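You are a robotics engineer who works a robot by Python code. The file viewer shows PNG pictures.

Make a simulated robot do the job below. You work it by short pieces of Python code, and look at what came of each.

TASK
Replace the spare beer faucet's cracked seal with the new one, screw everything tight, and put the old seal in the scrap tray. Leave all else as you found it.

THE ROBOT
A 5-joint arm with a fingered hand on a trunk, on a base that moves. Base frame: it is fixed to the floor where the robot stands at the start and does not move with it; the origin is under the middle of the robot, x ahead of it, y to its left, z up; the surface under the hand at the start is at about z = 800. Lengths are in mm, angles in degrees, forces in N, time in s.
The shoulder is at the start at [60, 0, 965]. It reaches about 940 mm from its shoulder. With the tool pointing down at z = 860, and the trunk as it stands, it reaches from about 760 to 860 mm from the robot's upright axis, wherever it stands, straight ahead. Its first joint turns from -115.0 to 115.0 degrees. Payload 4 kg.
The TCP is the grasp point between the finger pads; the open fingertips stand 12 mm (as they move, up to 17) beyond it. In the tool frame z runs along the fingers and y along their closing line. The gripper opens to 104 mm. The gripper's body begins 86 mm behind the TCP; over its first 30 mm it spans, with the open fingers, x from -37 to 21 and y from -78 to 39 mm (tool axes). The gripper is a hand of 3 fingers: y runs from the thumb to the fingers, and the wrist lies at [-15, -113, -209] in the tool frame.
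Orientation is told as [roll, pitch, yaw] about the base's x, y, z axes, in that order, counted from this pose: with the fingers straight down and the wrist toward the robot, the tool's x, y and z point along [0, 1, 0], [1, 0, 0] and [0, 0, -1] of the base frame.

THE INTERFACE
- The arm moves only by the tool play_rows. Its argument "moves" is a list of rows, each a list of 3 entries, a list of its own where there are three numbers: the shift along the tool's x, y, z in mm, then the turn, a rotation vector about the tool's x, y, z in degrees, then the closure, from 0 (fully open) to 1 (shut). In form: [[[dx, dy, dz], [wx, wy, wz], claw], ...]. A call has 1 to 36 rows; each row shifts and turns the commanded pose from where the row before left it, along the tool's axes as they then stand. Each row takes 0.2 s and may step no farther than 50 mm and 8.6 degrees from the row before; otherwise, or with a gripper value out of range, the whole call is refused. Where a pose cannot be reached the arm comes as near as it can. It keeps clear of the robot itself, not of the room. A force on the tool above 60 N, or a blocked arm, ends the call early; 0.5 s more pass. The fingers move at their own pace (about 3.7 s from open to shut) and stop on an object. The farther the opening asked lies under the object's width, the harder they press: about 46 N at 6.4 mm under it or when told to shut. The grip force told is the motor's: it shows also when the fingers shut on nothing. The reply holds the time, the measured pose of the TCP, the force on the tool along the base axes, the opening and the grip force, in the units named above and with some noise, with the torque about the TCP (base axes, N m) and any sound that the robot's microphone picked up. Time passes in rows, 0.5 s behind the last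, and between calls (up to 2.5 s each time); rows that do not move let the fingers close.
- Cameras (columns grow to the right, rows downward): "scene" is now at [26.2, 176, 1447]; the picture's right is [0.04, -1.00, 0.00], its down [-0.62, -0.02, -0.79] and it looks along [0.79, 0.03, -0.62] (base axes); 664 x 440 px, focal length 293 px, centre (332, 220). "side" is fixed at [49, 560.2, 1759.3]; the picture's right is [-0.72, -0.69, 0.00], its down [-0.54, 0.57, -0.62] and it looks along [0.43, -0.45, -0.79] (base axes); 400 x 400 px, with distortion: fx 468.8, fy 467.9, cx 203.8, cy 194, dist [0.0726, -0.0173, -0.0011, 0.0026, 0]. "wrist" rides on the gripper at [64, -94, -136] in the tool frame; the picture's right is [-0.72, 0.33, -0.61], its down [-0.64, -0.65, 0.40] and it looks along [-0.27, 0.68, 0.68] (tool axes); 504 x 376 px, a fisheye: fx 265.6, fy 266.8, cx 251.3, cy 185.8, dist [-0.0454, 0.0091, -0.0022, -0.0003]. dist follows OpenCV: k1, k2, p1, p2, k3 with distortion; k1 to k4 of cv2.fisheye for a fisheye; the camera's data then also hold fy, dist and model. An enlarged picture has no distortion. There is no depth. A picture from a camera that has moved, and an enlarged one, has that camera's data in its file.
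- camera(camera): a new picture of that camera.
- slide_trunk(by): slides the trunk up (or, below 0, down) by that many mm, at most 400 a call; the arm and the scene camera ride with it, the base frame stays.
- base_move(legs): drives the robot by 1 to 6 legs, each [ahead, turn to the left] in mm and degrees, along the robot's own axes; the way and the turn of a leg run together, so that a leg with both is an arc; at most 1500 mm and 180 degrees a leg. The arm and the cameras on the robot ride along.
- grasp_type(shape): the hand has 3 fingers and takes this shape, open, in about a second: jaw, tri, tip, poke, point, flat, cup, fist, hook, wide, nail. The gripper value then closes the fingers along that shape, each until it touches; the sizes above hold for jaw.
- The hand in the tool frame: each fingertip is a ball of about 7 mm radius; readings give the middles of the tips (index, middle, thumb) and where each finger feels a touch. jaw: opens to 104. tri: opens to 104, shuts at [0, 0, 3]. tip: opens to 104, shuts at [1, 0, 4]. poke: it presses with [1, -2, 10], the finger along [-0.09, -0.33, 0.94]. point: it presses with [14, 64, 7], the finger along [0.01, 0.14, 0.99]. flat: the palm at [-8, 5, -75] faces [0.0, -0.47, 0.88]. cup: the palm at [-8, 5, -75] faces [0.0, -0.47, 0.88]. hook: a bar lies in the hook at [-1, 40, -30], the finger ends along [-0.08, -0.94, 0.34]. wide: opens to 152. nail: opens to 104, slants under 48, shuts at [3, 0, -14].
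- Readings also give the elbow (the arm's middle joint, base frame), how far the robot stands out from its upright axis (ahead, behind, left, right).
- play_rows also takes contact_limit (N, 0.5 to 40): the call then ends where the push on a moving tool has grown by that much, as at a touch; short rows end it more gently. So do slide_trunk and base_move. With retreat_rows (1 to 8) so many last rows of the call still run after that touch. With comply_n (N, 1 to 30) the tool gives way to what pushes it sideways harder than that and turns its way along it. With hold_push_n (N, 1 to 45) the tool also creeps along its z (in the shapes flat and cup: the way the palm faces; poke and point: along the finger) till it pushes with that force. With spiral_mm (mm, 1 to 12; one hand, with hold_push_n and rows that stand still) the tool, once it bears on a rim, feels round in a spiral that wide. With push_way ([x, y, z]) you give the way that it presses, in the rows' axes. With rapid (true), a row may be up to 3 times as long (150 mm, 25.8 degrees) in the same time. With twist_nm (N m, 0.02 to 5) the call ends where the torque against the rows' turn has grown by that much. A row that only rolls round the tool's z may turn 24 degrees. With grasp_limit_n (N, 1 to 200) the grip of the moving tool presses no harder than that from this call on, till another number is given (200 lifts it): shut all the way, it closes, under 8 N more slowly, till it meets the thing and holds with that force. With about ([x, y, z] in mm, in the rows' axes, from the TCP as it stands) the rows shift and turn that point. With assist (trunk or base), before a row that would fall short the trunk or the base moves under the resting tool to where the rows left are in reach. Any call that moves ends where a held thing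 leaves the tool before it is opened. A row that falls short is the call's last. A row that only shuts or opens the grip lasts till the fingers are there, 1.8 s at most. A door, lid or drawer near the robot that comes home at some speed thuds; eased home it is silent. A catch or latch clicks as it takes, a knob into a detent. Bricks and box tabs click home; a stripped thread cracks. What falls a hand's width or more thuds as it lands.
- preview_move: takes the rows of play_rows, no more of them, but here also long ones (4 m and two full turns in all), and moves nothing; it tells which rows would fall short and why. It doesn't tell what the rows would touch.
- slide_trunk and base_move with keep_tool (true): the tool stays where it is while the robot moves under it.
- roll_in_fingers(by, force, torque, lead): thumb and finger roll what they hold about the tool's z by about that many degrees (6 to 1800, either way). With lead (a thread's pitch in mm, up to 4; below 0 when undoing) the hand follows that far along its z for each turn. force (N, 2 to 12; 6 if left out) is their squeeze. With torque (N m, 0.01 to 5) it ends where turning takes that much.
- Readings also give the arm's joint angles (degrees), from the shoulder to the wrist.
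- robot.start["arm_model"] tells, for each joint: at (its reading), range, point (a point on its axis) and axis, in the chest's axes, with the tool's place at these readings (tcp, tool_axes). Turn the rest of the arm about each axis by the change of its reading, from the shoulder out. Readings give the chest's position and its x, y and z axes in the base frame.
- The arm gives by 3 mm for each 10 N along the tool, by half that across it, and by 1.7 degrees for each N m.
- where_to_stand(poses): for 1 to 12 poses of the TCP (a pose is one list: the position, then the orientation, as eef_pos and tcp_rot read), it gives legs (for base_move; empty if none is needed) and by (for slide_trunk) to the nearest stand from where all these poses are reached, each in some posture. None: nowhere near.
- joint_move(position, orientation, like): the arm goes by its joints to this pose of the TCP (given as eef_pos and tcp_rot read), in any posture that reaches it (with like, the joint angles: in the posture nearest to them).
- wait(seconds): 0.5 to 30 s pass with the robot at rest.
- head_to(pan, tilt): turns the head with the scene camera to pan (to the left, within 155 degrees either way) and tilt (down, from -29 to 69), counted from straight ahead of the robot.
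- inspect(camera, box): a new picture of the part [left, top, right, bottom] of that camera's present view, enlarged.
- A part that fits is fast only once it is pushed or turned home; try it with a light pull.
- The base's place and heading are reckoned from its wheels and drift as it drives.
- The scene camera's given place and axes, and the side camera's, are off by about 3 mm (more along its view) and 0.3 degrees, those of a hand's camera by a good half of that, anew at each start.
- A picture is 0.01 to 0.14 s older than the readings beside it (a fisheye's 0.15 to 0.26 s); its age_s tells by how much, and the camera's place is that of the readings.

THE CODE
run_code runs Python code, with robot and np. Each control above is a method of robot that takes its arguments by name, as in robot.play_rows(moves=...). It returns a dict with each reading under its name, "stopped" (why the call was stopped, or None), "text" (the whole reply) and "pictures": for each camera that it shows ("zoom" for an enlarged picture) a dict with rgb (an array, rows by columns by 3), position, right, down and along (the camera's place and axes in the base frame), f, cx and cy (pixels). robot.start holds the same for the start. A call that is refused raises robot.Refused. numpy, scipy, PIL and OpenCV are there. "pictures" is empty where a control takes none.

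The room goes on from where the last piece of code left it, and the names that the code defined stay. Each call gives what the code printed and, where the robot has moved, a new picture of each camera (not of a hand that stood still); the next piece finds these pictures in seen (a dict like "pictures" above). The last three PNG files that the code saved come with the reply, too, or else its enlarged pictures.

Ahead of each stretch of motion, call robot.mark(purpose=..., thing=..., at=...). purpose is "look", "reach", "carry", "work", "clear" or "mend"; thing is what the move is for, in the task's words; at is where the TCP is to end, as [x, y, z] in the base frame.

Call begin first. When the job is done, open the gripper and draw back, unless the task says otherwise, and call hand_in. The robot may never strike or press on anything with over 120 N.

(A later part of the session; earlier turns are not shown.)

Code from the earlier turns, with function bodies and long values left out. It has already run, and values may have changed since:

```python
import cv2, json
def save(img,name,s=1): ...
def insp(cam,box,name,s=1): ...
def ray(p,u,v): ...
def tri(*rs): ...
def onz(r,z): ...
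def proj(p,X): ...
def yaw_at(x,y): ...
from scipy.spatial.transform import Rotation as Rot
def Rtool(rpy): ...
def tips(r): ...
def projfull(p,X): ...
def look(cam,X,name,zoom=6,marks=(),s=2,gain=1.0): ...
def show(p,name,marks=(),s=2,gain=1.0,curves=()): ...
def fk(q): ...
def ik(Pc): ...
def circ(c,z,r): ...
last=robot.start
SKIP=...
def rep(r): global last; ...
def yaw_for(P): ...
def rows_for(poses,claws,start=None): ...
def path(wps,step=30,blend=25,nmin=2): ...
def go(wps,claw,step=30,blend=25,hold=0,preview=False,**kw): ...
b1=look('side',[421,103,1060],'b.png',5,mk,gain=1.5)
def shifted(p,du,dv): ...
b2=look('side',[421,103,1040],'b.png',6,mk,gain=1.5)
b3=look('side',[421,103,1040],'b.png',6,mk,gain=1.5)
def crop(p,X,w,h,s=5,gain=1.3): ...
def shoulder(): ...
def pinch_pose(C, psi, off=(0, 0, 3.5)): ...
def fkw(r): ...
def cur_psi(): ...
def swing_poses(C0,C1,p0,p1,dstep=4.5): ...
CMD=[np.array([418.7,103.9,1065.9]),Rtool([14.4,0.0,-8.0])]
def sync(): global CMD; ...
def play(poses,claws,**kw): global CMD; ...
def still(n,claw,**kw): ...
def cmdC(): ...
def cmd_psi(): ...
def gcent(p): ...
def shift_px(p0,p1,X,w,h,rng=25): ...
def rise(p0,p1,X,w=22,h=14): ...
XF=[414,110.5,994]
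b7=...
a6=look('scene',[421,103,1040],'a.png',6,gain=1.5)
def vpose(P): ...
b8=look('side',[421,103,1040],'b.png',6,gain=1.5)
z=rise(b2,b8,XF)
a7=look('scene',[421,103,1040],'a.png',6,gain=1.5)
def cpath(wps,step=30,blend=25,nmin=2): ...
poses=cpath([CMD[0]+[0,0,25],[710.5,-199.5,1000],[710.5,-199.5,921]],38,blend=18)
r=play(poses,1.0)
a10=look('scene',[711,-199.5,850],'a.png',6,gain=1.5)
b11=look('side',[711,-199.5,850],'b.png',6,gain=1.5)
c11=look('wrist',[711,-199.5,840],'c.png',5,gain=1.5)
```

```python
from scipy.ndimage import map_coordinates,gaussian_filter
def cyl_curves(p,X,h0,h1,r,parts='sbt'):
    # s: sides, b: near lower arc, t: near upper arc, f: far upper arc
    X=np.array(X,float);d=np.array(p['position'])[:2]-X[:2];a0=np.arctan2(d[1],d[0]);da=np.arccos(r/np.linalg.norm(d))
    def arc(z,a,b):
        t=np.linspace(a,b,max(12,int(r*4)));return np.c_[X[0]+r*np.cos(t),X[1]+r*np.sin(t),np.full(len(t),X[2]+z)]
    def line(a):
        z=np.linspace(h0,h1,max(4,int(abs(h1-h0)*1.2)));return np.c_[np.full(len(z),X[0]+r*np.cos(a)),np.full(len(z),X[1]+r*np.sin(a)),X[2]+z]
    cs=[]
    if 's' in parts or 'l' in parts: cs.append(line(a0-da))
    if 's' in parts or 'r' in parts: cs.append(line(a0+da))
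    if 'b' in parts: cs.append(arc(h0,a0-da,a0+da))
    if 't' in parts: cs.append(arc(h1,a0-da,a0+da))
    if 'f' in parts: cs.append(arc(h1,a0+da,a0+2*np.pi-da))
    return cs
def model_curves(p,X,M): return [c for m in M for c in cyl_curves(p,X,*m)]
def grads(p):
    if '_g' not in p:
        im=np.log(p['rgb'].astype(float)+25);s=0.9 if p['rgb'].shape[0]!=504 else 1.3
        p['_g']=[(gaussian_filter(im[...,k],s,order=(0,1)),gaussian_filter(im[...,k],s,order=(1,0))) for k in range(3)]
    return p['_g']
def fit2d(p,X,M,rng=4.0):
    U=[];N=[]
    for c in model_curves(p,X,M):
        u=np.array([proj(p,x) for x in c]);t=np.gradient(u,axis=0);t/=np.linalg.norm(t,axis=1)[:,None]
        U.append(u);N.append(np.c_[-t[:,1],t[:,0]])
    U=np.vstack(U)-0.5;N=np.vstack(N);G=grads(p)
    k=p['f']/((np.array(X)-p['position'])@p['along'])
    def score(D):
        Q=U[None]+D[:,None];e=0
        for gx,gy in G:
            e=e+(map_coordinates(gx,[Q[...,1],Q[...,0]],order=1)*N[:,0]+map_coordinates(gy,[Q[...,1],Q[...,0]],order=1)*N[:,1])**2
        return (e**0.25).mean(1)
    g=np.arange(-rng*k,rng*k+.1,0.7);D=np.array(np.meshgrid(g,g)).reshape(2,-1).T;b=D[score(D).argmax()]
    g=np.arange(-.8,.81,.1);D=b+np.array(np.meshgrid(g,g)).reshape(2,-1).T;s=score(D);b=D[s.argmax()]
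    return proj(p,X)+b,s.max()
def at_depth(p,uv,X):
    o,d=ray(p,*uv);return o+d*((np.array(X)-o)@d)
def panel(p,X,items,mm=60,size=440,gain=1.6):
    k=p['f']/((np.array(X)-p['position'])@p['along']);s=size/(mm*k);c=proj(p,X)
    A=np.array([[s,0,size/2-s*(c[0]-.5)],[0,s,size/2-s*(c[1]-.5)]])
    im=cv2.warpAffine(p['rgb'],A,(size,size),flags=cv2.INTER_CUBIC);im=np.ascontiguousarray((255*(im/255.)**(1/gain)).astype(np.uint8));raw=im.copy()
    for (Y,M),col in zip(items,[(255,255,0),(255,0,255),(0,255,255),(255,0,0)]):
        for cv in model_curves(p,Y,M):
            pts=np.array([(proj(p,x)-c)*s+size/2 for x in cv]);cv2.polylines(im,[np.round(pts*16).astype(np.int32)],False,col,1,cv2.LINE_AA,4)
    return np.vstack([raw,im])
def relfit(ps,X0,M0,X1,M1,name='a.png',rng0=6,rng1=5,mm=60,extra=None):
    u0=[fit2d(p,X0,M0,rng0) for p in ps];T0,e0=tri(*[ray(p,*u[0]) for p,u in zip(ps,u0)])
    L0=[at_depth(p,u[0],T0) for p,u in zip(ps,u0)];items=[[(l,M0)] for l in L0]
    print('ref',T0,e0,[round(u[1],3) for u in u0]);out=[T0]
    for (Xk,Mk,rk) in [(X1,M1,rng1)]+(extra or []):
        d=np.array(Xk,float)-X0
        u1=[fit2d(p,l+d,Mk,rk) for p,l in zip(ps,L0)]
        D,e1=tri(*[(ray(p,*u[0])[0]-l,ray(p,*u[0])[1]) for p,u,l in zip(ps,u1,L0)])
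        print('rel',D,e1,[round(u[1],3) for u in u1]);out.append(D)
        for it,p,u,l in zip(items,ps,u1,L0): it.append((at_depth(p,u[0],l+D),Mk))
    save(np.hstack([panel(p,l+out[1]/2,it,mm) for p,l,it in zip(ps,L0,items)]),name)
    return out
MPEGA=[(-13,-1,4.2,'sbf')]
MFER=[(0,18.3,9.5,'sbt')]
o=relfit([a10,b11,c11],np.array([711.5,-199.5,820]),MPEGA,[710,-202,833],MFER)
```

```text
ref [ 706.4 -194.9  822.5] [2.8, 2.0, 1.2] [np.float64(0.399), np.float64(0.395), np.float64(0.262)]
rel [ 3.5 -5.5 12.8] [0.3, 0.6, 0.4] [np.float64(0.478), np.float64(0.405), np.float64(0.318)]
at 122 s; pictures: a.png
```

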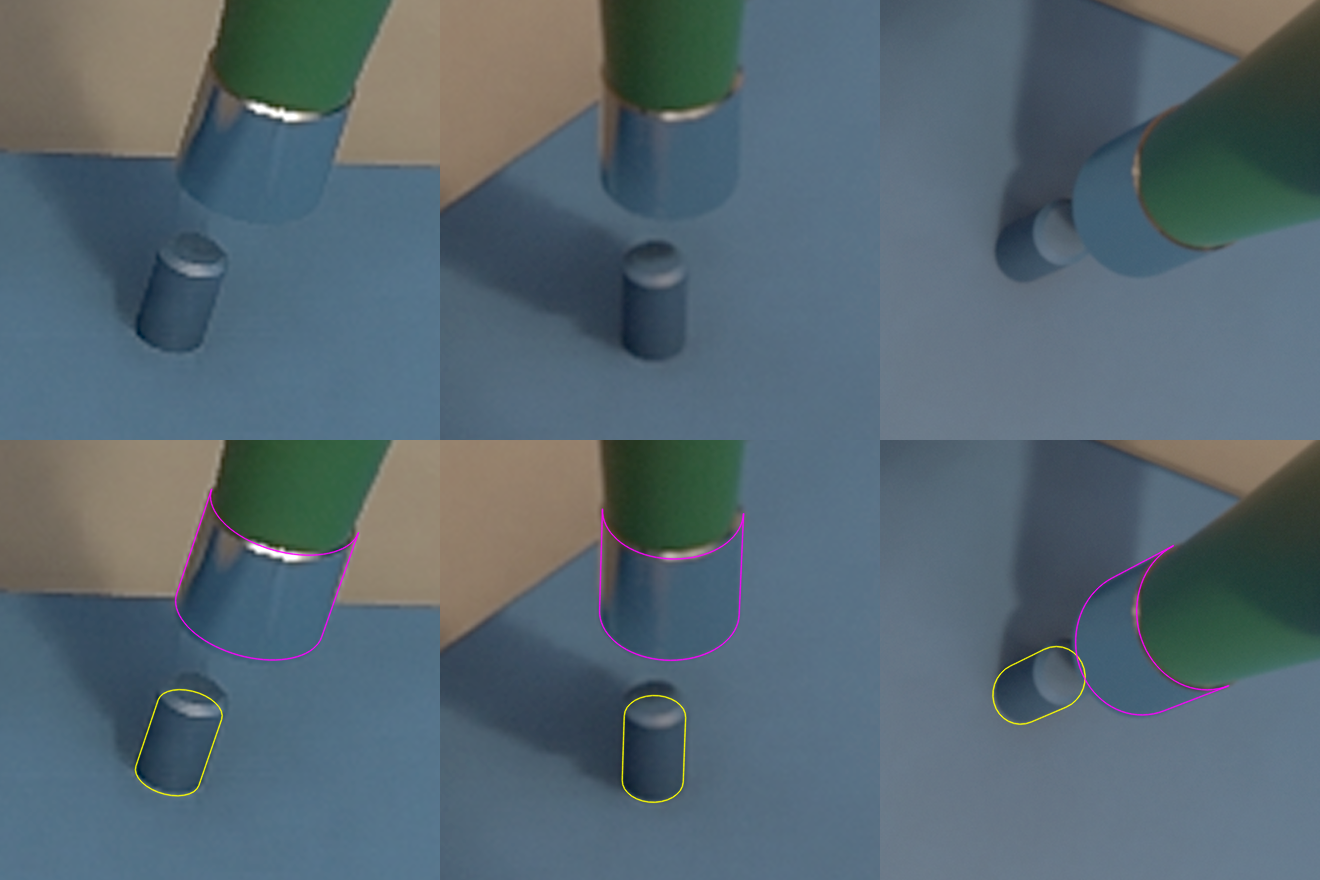

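```python
for h in (13,14,15,16):
    for rr in (4.2,4.5):
        print(h,rr,[round(fit2d(p,[709,-197.5,807],[(0,h,rr,'sbf')],5)[1],3) for p in (a10,b11,c11)])
MPEGA=[(0,14.8,4.3,'sbf')]
o=relfit([a10,b11,c11],np.array([709,-197.5,807]),MPEGA,[711.5,-202,833],MFER)
```

```text
13 4.2 [np.float64(0.385), np.float64(0.374), np.float64(0.255)]
13 4.5 [np.float64(0.4), np.float64(0.398), np.float64(0.257)]
14 4.2 [np.float64(0.393), np.float64(0.4), np.float64(0.247)]
14 4.5 [np.float64(0.427), np.float64(0.415), np.float64(0.256)]
15 4.2 [np.float64(0.403), np.float64(0.407), np.float64(0.242)]
15 4.5 [np.float64(0.412), np.float64(0.394), np.float64(0.254)]
16 4.2 [np.float64(0.379), np.float64(0.378), np.float64(0.236)]
16 4.5 [np.float64(0.37), np.float64(0.349), np.float64(0.249)]
ref [ 706.7 -195.   809.4] [2.8, 2.0, 1.2] [np.float64(0.416), np.float64(0.412), np.float64(0.247)]
rel [ 3.1 -5.4 25.5] [0.2, 0.4, 0.3] [np.float64(0.479), np.float64(0.406), np.float64(0.342)]
at 122 s; pictures: a.png
```

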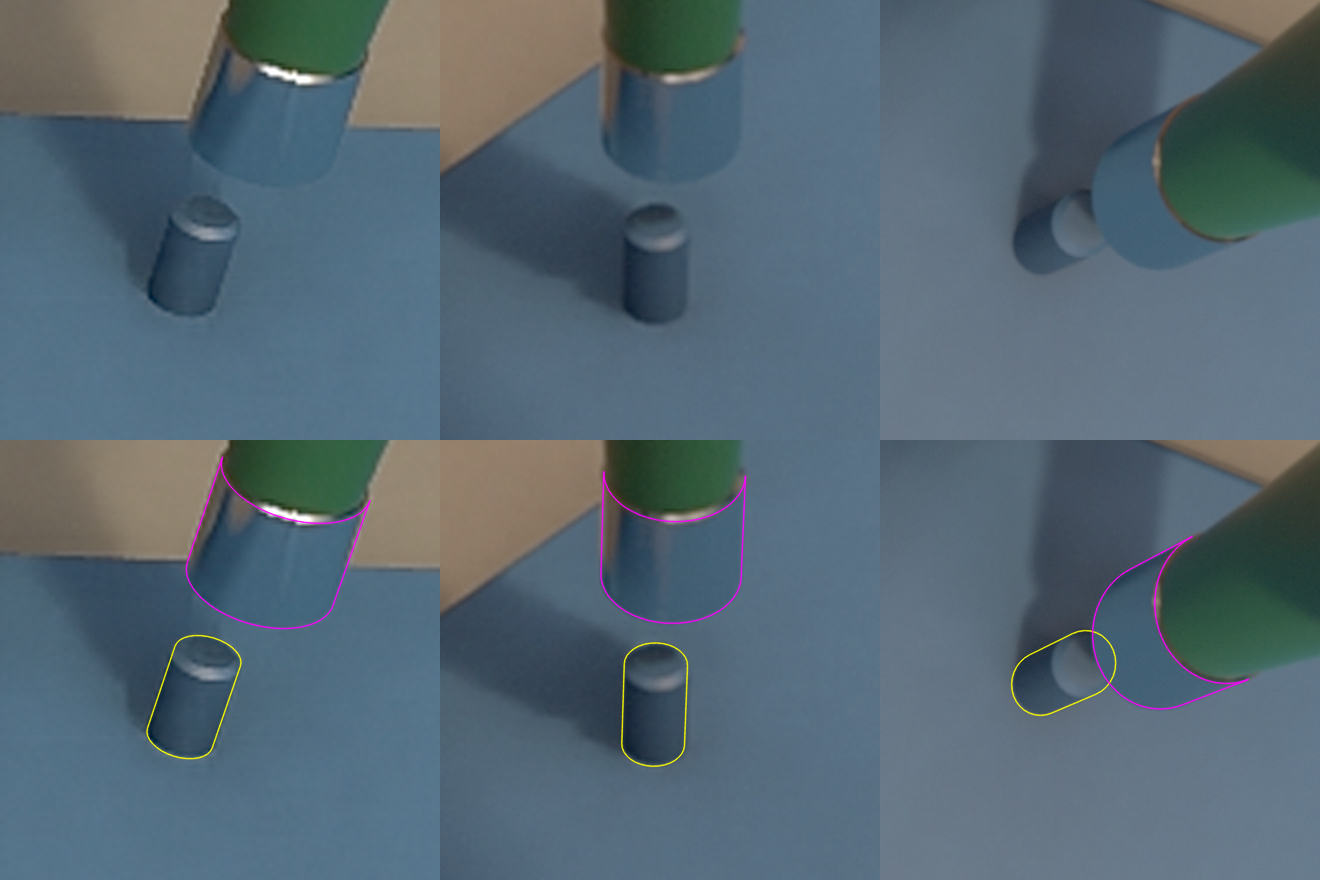

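```python
MPEGA=[(0,14.2,4.45,'sbf')]
r=play(cpath([CMD[0]+[-2.8,5.3,-8]],6),1.0);print(CMD[0],fkw(r))
def three(X,zw=5): return [look('scene',X,'t.png',6),look('side',X,'t.png',6),look('wrist',X,'t.png',zw)]
ps=three([708,-196,825])
o=relfit(ps,np.array([709,-197.5,807]),MPEGA,[709,-197.5,825],MFER)
import os;os.remove('t.png')
```

```text
time: 123.3; eef_pos: [709.3, -194.1, 911.7]; tcp_rot: [0.1, 0.0, -16.6]; ft_force: [-0.6, -0.2, -0.5]; wrist_torque: [0.0, -0.01, 0.0]; grip_width: 24.4; finger_force: 11.9; fingertips: [[0.0, 18.1, 4.3], [-9.2, -3.5, -57.9], [0.0, -19.9, 2.6]]; touch: [[0.0, 14.1, 3.0], None, [1.0, -13.3, 2.5]]; joint angles: [16.5, 45.7, 0.0, 59.1, 0.0, 38.2, 0.1]; joints allow a turn about the tool's z of: [0.0, 0.0]; chest position: [-59.7, -0.2, 964.3]
[ 707.7 -194.2  913. ] (array([ 709.2, -194.5,  910.9]), array([ 7.000e-02,  1.000e-02, -1.659e+01]))
ref [ 708.1 -195.5  808.3] [3.1, 1.1, 2.0] [np.float64(0.359), np.float64(0.289), np.float64(0.177)]
rel [ 0.7  0.2 17.2] [0.4, 0.1, 0.5] [np.float64(0.456), np.float64(0.441), np.float64(0.335)]
at 123 s; pictures: scene, wrist, side, a.png
```

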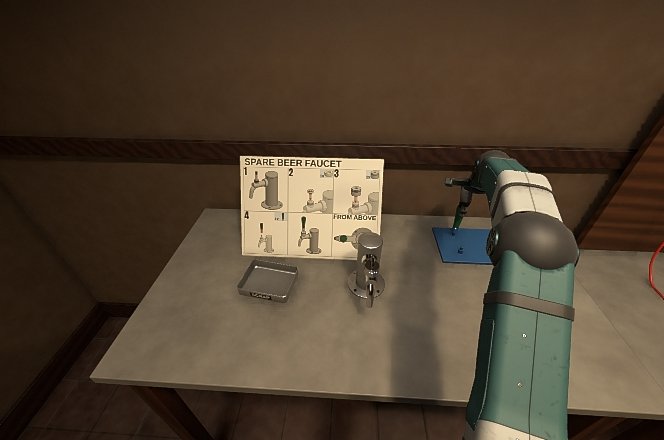

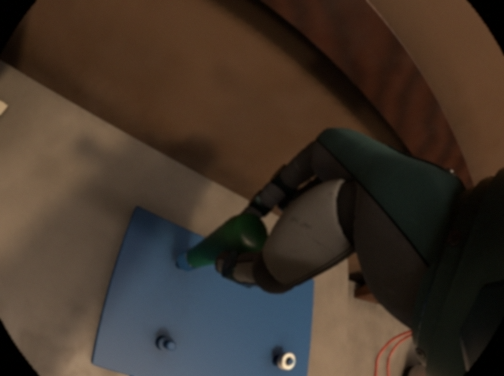

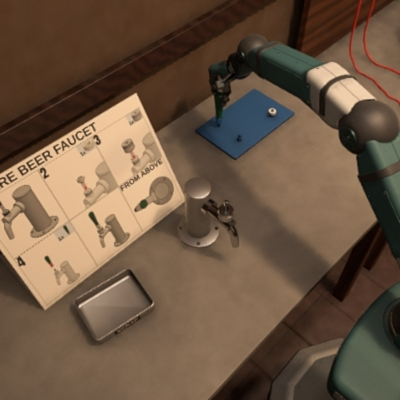

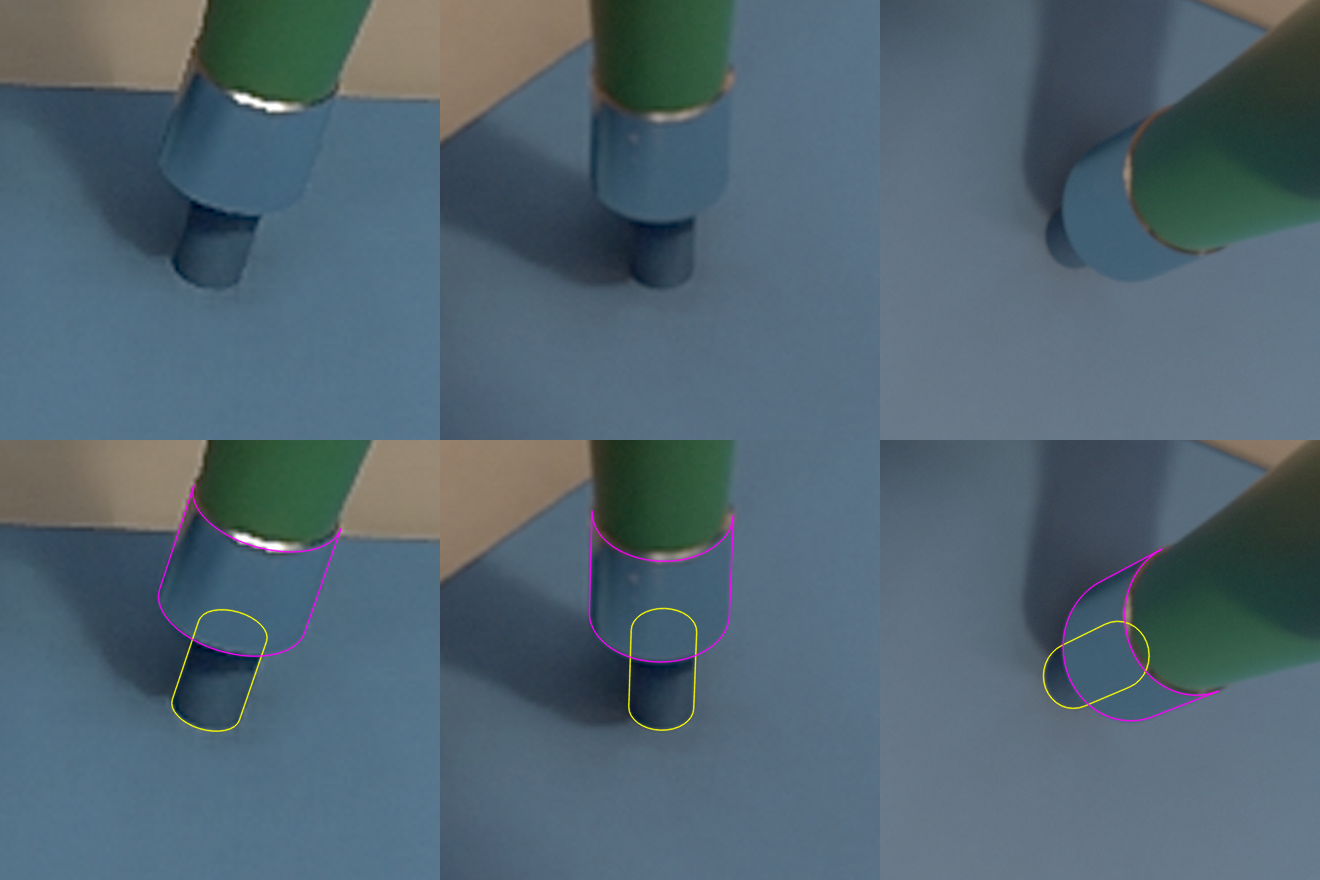

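```python
def line(to,step):
    a=CMD[0].copy();to=np.array(to,float);n=max(1,int(np.ceil(np.linalg.norm(to-a)/step)))
    return [vpose(a+(to-a)*t) for t in np.arange(1,n+1)/n]
r=play(line(CMD[0]+[0,-0.2,-20],2),1.0,contact_limit=3);print(CMD[0],fkw(r))
ps=three([708,-196,825]);os.remove('t.png')
save(np.hstack([panel(p,[708,-196,820],[])[:440] for p in ps]),'a.png')
```

```text
stopped: stopped in row 11: the force on the tool changed by as much as was asked; the commanded pose now lies on the row's line, as far along as the tool got; time: 126.2; eef_pos: [709.1, -193.3, 894.9]; tcp_rot: [0.1, -0.1, -16.6]; ft_force: [-0.6, 0.3, 0.4]; wrist_torque: [-0.05, 0.01, -0.01]; grip_width: 24.4; finger_force: 11.7; fingertips: [[0.0, 18.1, 4.3], [-9.2, -3.5, -57.9], [0.0, -19.9, 2.6]]; touch: [[-0.1, 14.5, 3.0], None, [0.4, -13.9, 1.6]]; joint angles: [16.5, 46.1, 0.0, 61.1, 0.0, 35.6, 0.1]; joints allow a turn about the tool's z of: [0.0, 0.0]; chest position: [-59.9, -0.1, 964.3]; stopped in row 11: the force on the tool changed by as much as was asked; the commanded pose now lies on the row's line, as far along as the tool got
[ 709.1 -193.3  894.9] (array([ 708.6, -194.3,  894.8]), array([  0.07,  -0.21, -16.59]))
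at 126 s; pictures: scene, wrist, side, a.png
```

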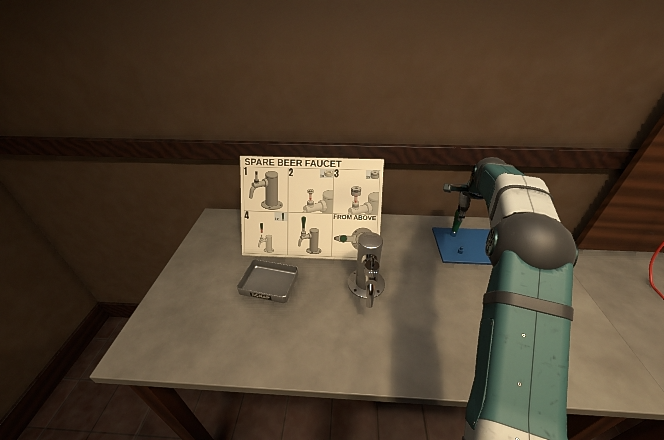

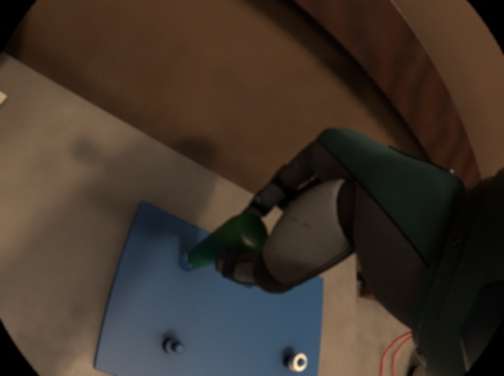

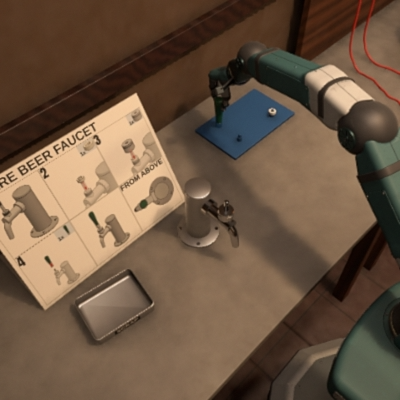

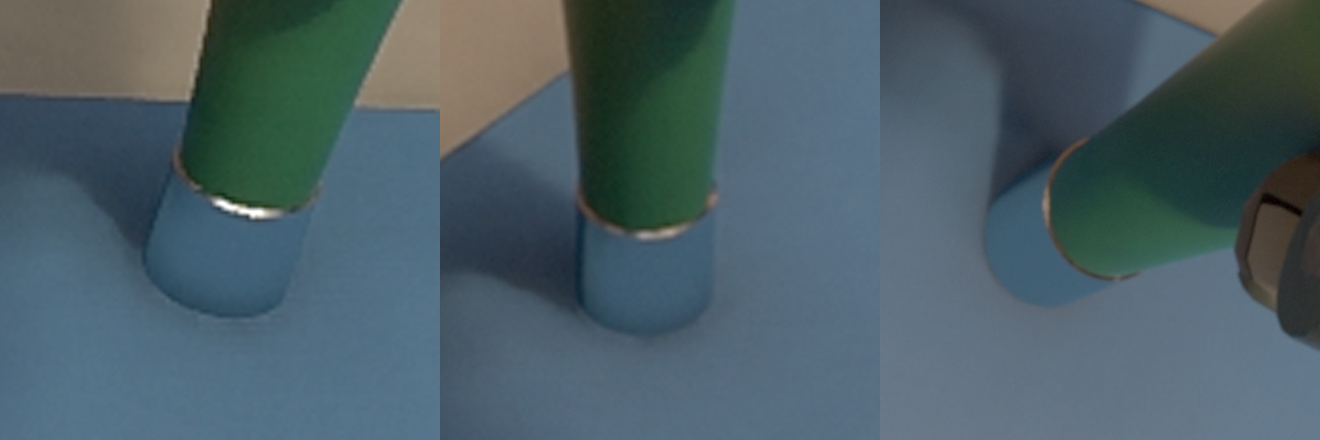

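```python
CMD=list(vpose([707.7,-194.4,894.9]));PEGA_CMD=CMD[0].copy();PEGA_MEAS=np.array([708.9,-193.8,894.9])
wA=ps[2];wB=look('wrist',[629,-192,820],'t.png',5);wS=look('wrist',[624,-331,825],'t.png',5)
fs=look('scene',[419,104,965],'a.png',6,gain=1.4);fd=look('side',[419,104,965],'b.png',6,gain=1.4)
def to_tool_plane(p,u,v,P,R,x):
    o,d=ray(p,u,v);o=R.T@(o-P);d=R.T@d;return (o+d*(x-o[0])/d[0]).round(1)
P1=np.array([421.4,103.0,1094.3]);R1=Rtool([0.1,-0.2,11.7])
for x in (-2,0): print('mid DIP disc, open 51',to_tool_plane(b1,(398+3)/2,(157-4)/2,P1,R1,x))
P2=np.array([418.9,103.9,1064.5]);R2=Rtool([-0.1,0.1,12.1])
for x in (-2,0): print('mid DIP disc, gripping',to_tool_plane(b3,(433+4)/2,(152-5)/2,P2,R2,x),'rolling open',to_tool_plane(b7,(415+4)/2,(162-5)/2,P2,R2,x))
print('index DIP',to_tool_plane(b3,(232+4)/2,(247-5)/2,P2,R2,8),'index PIP',to_tool_plane(b3,(186+4)/2,(147-5)/2,P2,R2,11),'thumb IP',to_tool_plane(b3,(548+4)/2,(362-5)/2,P2,R2,10))
os.remove('t.png')
save(np.hstack([panel(wB,[629,-192,820],[])[:440],panel(wS,[624,-331,825],[])[:440]]),'c.png')
```

```text
mid DIP disc, open 51 [ -2.    3.4 -32.2]
mid DIP disc, open 51 [  0.    2.4 -34.6]
mid DIP disc, gripping [ -2.   -1.9 -40.3] rolling open [ -2.    1.1 -36.2]
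mid DIP disc, gripping [  0.   -2.9 -42.8] rolling open [  0.    0.1 -38.7]
index DIP [ 8.  28.3 -9.2] index PIP [ 11.   35.4 -32.1] thumb IP [ 10.  -30.5 -19.1]
at 126 s; pictures: a.png, b.png, c.png
```

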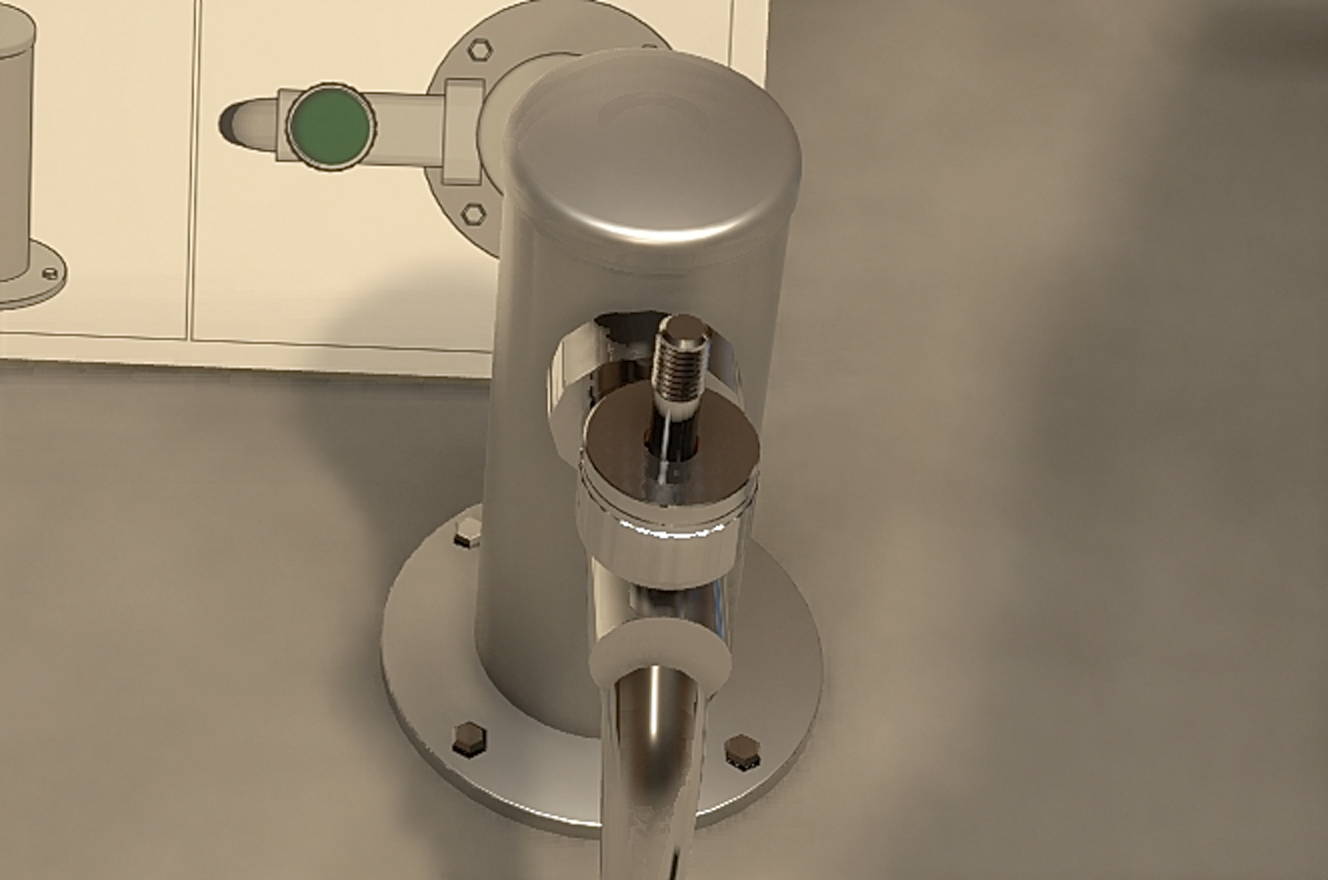

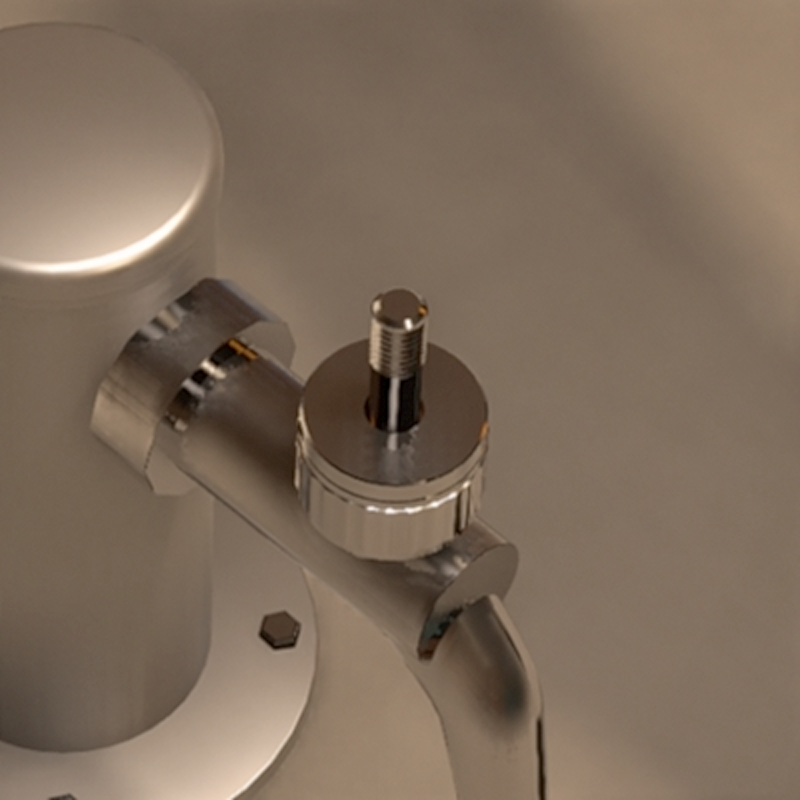

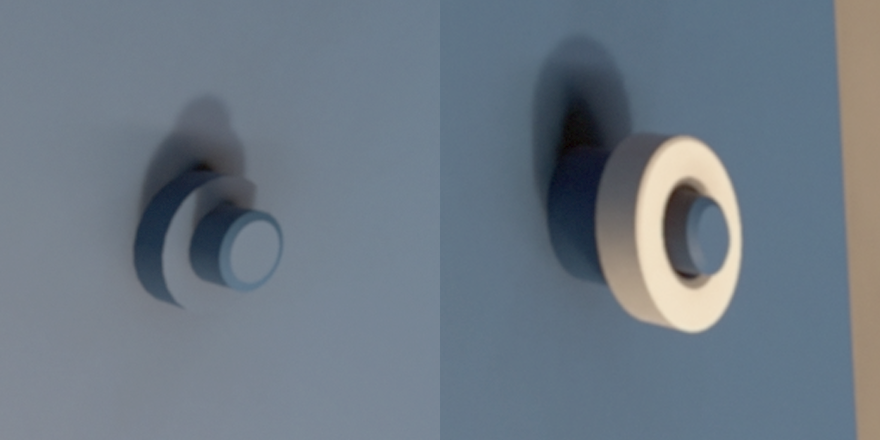

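```python
def cmd_d(): return cmd_psi()-yaw_for(cmdC())
def ppath(wps,d1,step=30,blend=25,t0=0.0,t1=1.0,nmin=2):
    # waypoints of the pinch centre; the swing d goes from its present value to d1
    sv=last['eef_pos'];last['eef_pos']=cmdC().tolist();P=path(wps,step,blend,nmin);last['eef_pos']=sv
    d0=cmd_d();t=np.clip((np.arange(1,len(P)+1)/len(P)-t0)/(t1-t0),0,1)
    return [pinch_pose(p,yaw_for(p)+d0+(d1-d0)*k)[:2] for p,k in zip(P,t)]
def pline(to,step,d1=None):
    a=cmdC();to=np.array(to,float);d0=cmd_d();d1=d0 if d1 is None else d1
    n=max(1,int(np.ceil(np.linalg.norm(to-a)/step)),int(np.ceil(abs(d1-d0)/4.5)))
    return [pinch_pose(a+(to-a)*t,yaw_for(a+(to-a)*t)+d0+(d1-d0)*t)[:2] for t in np.arange(1,n+1)/n]
def prev(poses): print(len(poses),robot.preview_move(moves=rows_for(poses,[1]*len(poses),start=CMD))['text'])
def measC():
    p,rp=fkw(last);R=Rtool(last['tcp_rot']);return ((p+np.array(last['eef_pos']))/2+R@np.array([0,0,3.5])).round(1)
def play(poses,claws,**kw):
    global CMD
    if np.isscalar(claws): claws=[claws]*len(poses)
    r=rep(robot.play_rows(moves=rows_for(poses,claws,start=CMD),**kw))
    if 'hold_push_n' in kw or 'comply_n' in kw: sync()
    elif r['stopped']:
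        Pm=np.array(r['eef_pos']);Rm=Rtool(r['tcp_rot']);best=None;pp=[tuple(CMD)]+list(poses)
        for (P0,Ra),(P1,Rb) in zip(pp[:-1],pp[1:]):
            w=Rot.from_matrix(Ra.T@Rb).as_rotvec()
            for t in np.linspace(0,1,11):
                P=P0+(P1-P0)*t;R=Ra@Rot.from_rotvec(w*t).as_matrix()
                e=np.linalg.norm(P-Pm)**2+(2*np.degrees(Rot.from_matrix(R.T@Rm).magnitude()))**2
                if best is None or e<best[0]: best=(e,P,R)
        CMD=[best[1],best[2]]
    else: CMD=[np.array(poses[-1][0],float),poses[-1][1]]
    print('   cmdC',cmdC().round(1),'measC',measC(),'d',round(cmd_d(),1))
    return r
SKIP|={"joints allow a turn about the tool's z of",'chest position'}
robot.mark(purpose='clear',thing='faucet handle',at=[708,-194,940])
r=still(1,0.55)
robot.mark(purpose='reach',thing='faucet bonnet',at=[419,103,959])
FA=np.array([419.0,104.3])
poses=ppath([cmdC()+[0,0,70],[520,0,1040],[*FA,1035],[*FA,976]],-36,38,blend=22,t0=0.25,t1=0.75)
prev(poses)
r=play(poses,0.55)
T=tips(r);mk=[list(t)+[7] for t in T]
a=look('scene',[419,104,975],'a.png',6,mk,gain=1.4);b=look('side',[419,104,975],'b.png',6,mk,gain=1.4);c=look('wrist',[419,104,965],'c.png',3,mk,gain=1.5)
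```

```text
time: 127.4; eef_pos: [709.2, -193.3, 894.4]; tcp_rot: [0.1, -0.1, -16.6]; ft_force: [-0.4, -1.1, 0.2]; mean force: [-0.07, -0.05, 0.62]; wrist_torque: [-0.03, -0.01, -0.03]; grip_width: 46.4; finger_force: 0.0; fingertips: [[0.0, 31.1, 4.4], [-8.7, -4.8, -47.9], [0.2, -32.1, 3.2]]; joint angles: [16.5, 46.2, 0.0, 61.1, 0.0, 35.6, 0.1]
   cmdC [ 707.7 -194.4  891.4] measC [ 708.9 -193.7  890.4] d 0.0
22 would fall short: row 18 (row 18: joint 2 at its end (1 is at the shoulder); short by 11.0 mm and 1.0 degrees; another posture of the arm reaches the last pose; with assist the robot looks for a place from which the rows are in reach)
fingertips at the last pose, as now bent (base frame): [[448.0, 92.0, 975.0], [402.0, 75.0, 1015.0], [390.0, 117.0, 975.0]]
time: 132.1; eef_pos: [419.1, 102.9, 979.3]; tcp_rot: [29.4, -0.2, -23.9]; ft_force: [0.5, -0.3, -0.4]; wrist_torque: [-0.03, 0.01, -0.02]; grip_width: 46.8; finger_force: 0.1; fingertips: [[0.0, 31.1, 4.4], [-9.0, -2.6, -48.2], [0.2, -32.1, 3.2]]; joint angles: [-9.1, -15.3, 0.0, 135.9, 0.0, 13.3, 43.0]
   cmdC [419.  104.3 976. ] measC [419.6 104.2 976. ] d -36.0
at 132 s; pictures: scene, wrist, side, a.png, b.png, c.png
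```

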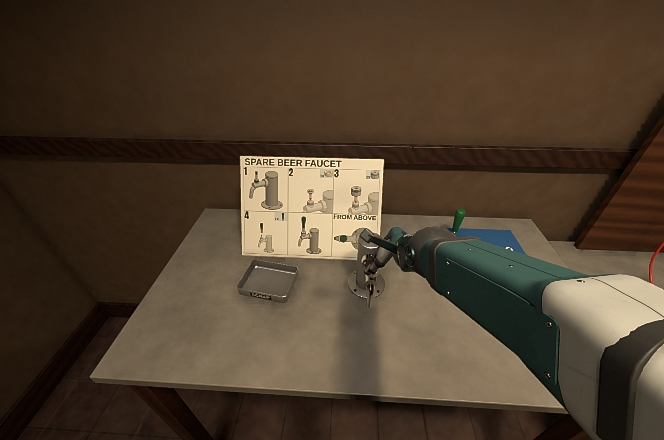

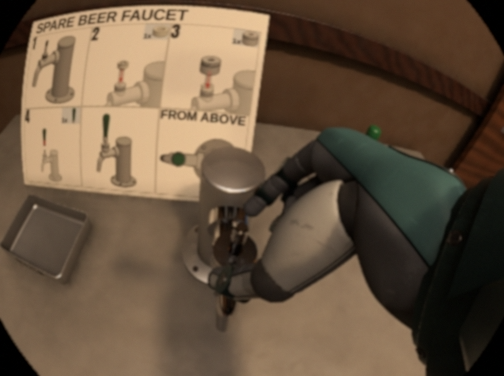

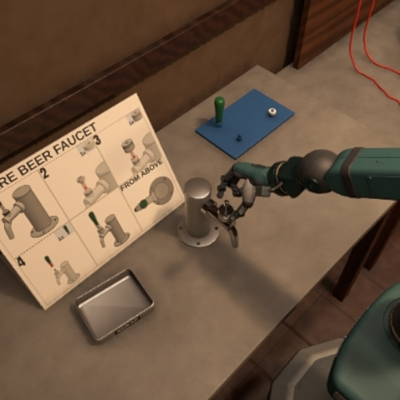

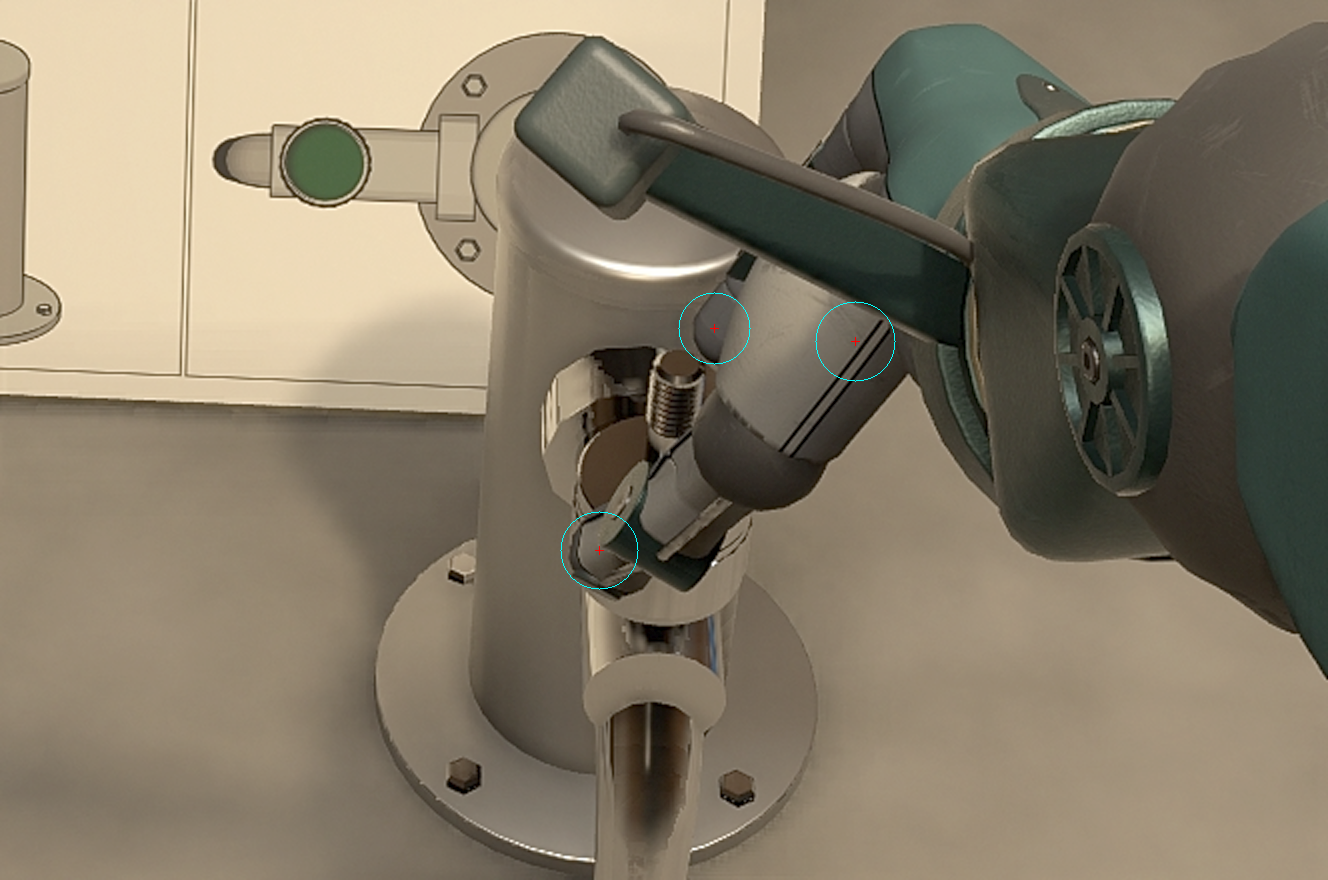

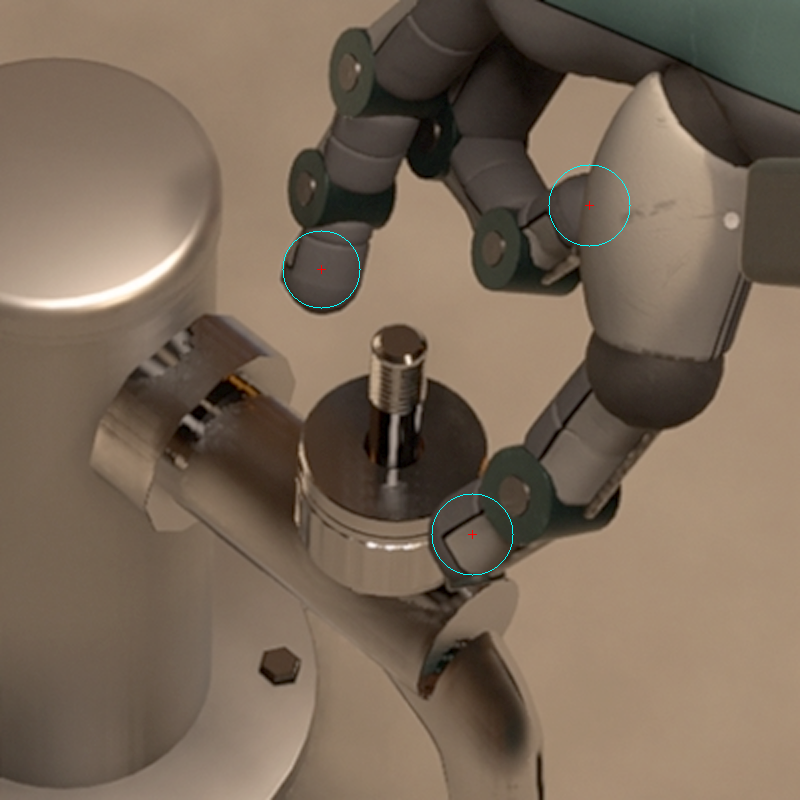

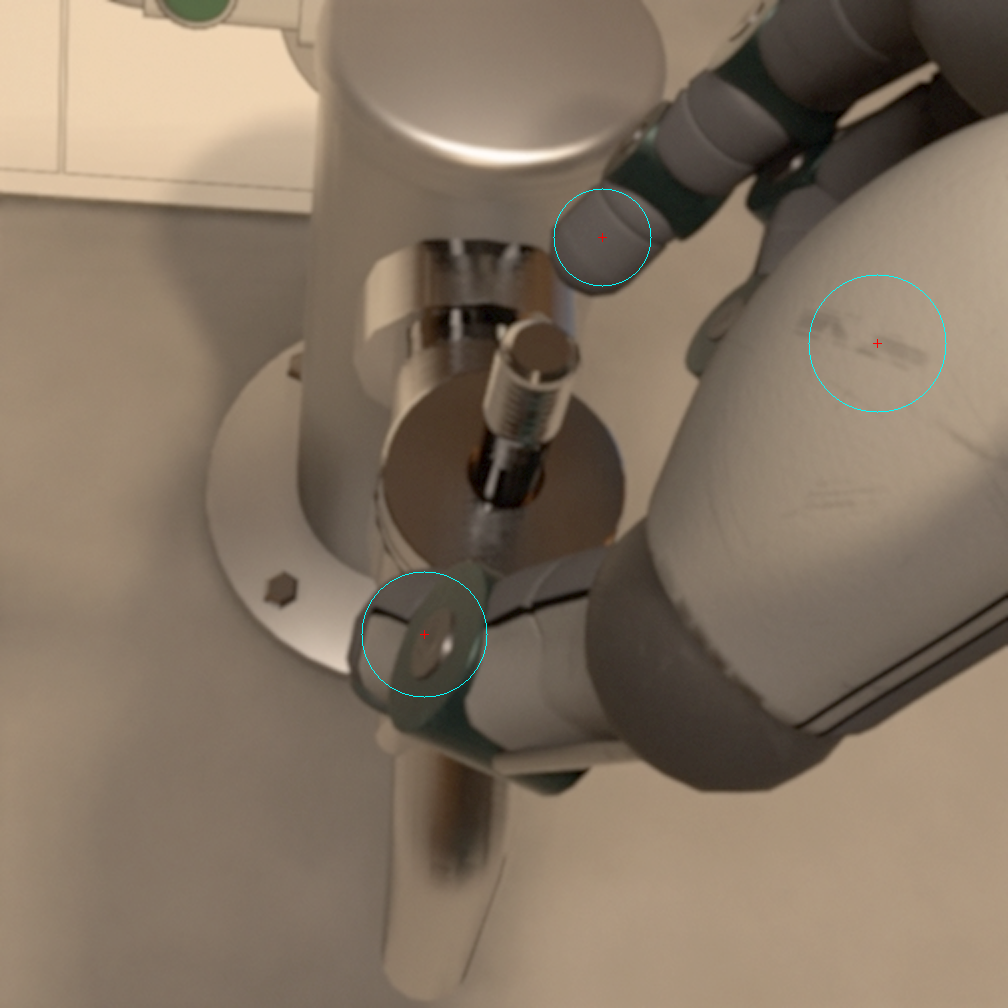

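```python
ST,e=tri(ray(a,(679-6)/2,(366-2)/2),ray(b,(400+2)/2,(341-5)/2),ray(c,(539+5)/2,(349-9)/2));print('stem top',ST,e)
BT,e=tri(ray(a,(667-6)/2,(477-2)/2),ray(b,(395+2)/2,(447-5)/2),ray(c,(505+5)/2,(473-9)/2));print('bonnet top',BT,e)
```

```text
stem top [418.7 104.6 994.5] [1.0, 0.3, 1.0]
bonnet top [418.4 104.7 965.3] [1.4, 0.7, 0.7]
at 132 s; pictures: none, as the robot has not moved
```

```python
FA=np.array([418.8,104.5])
r=play(pline([*FA,956.5],4),0.57,contact_limit=5)
if not r['stopped']:
    robot.mark(purpose='work',thing='faucet bonnet (unscrew)',at=[419,104,962])
    r=still(2,1.0,grasp_limit_n=35)
    bb0=look('side',[419,104,965],'t.png',6);os.remove('t.png')
    C=cmdC()
    r=play(swing_poses(C,C,cmd_psi(),2,3),1.0,twist_nm=1.2)
    b=look('side',[419,104,965],'b.png',6,gain=1.4);a=look('scene',[419,104,975],'a.png',6,gain=1.4)
```

```text
time: 133.5; eef_pos: [417.1, 102.6, 957.1]; tcp_rot: [29.4, -0.2, -23.9]; ft_force: [0.5, 0.0, -0.9]; wrist_torque: [-0.01, 0.04, 0.03]; grip_width: 45.6; finger_force: 0.0; fingertips: [[0.2, 29.5, 3.7], [-9.0, -2.6, -48.2], [1.2, -30.9, 2.2]]; joint angles: [-9.1, -13.6, 0.0, 138.2, 0.0, 9.3, 43.0]
   cmdC [418.8 104.5 956.5] measC [418.1 104.  954.5] d -36.0
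time: 135.2; eef_pos: [416.8, 102.9, 956.8]; tcp_rot: [29.4, -0.2, -23.9]; ft_force: [-1.2, 0.9, -1.0]; mean force: [0.05, 0.1, 0.01]; wrist_torque: [0.0, -0.02, 0.05]; grip_width: 22.1; finger_force: 35.1; fingertips: [[0.9, 19.8, 4.1], [-7.8, -2.8, -53.9], [0.1, -19.3, 3.0]]; touch: [[-0.1, 15.7, 3.8], None, [0.7, -16.2, 3.1]]; joint angles: [-9.1, -13.6, 0.0, 138.3, 0.0, 9.3, 43.0]
   cmdC [418.8 104.5 956.5] measC [417.6 104.1 954. ] d -36.0
time: 137.5; eef_pos: [418.2, 103.1, 959.1]; tcp_rot: [7.0, -0.1, 2.0]; ft_force: [-0.3, -3.7, -1.8]; wrist_torque: [0.05, -0.06, -0.05]; grip_width: 21.6; finger_force: 35.1; fingertips: [[-0.2, 18.1, 3.8], [-7.6, -3.1, -57.7], [0.7, -19.9, 2.6]]; touch: [[-0.4, 15.7, 4.3], None, [0.8, -16.3, 4.0]]; joint angles: [-11.0, -8.9, 0.0, 128.3, 0.0, 22.9, 11.5]
   cmdC [418.8 104.5 956.5] measC [418.5 103.5 955.2] d -10.1
at 138 s; pictures: scene, wrist, side, b.png, a.png
```

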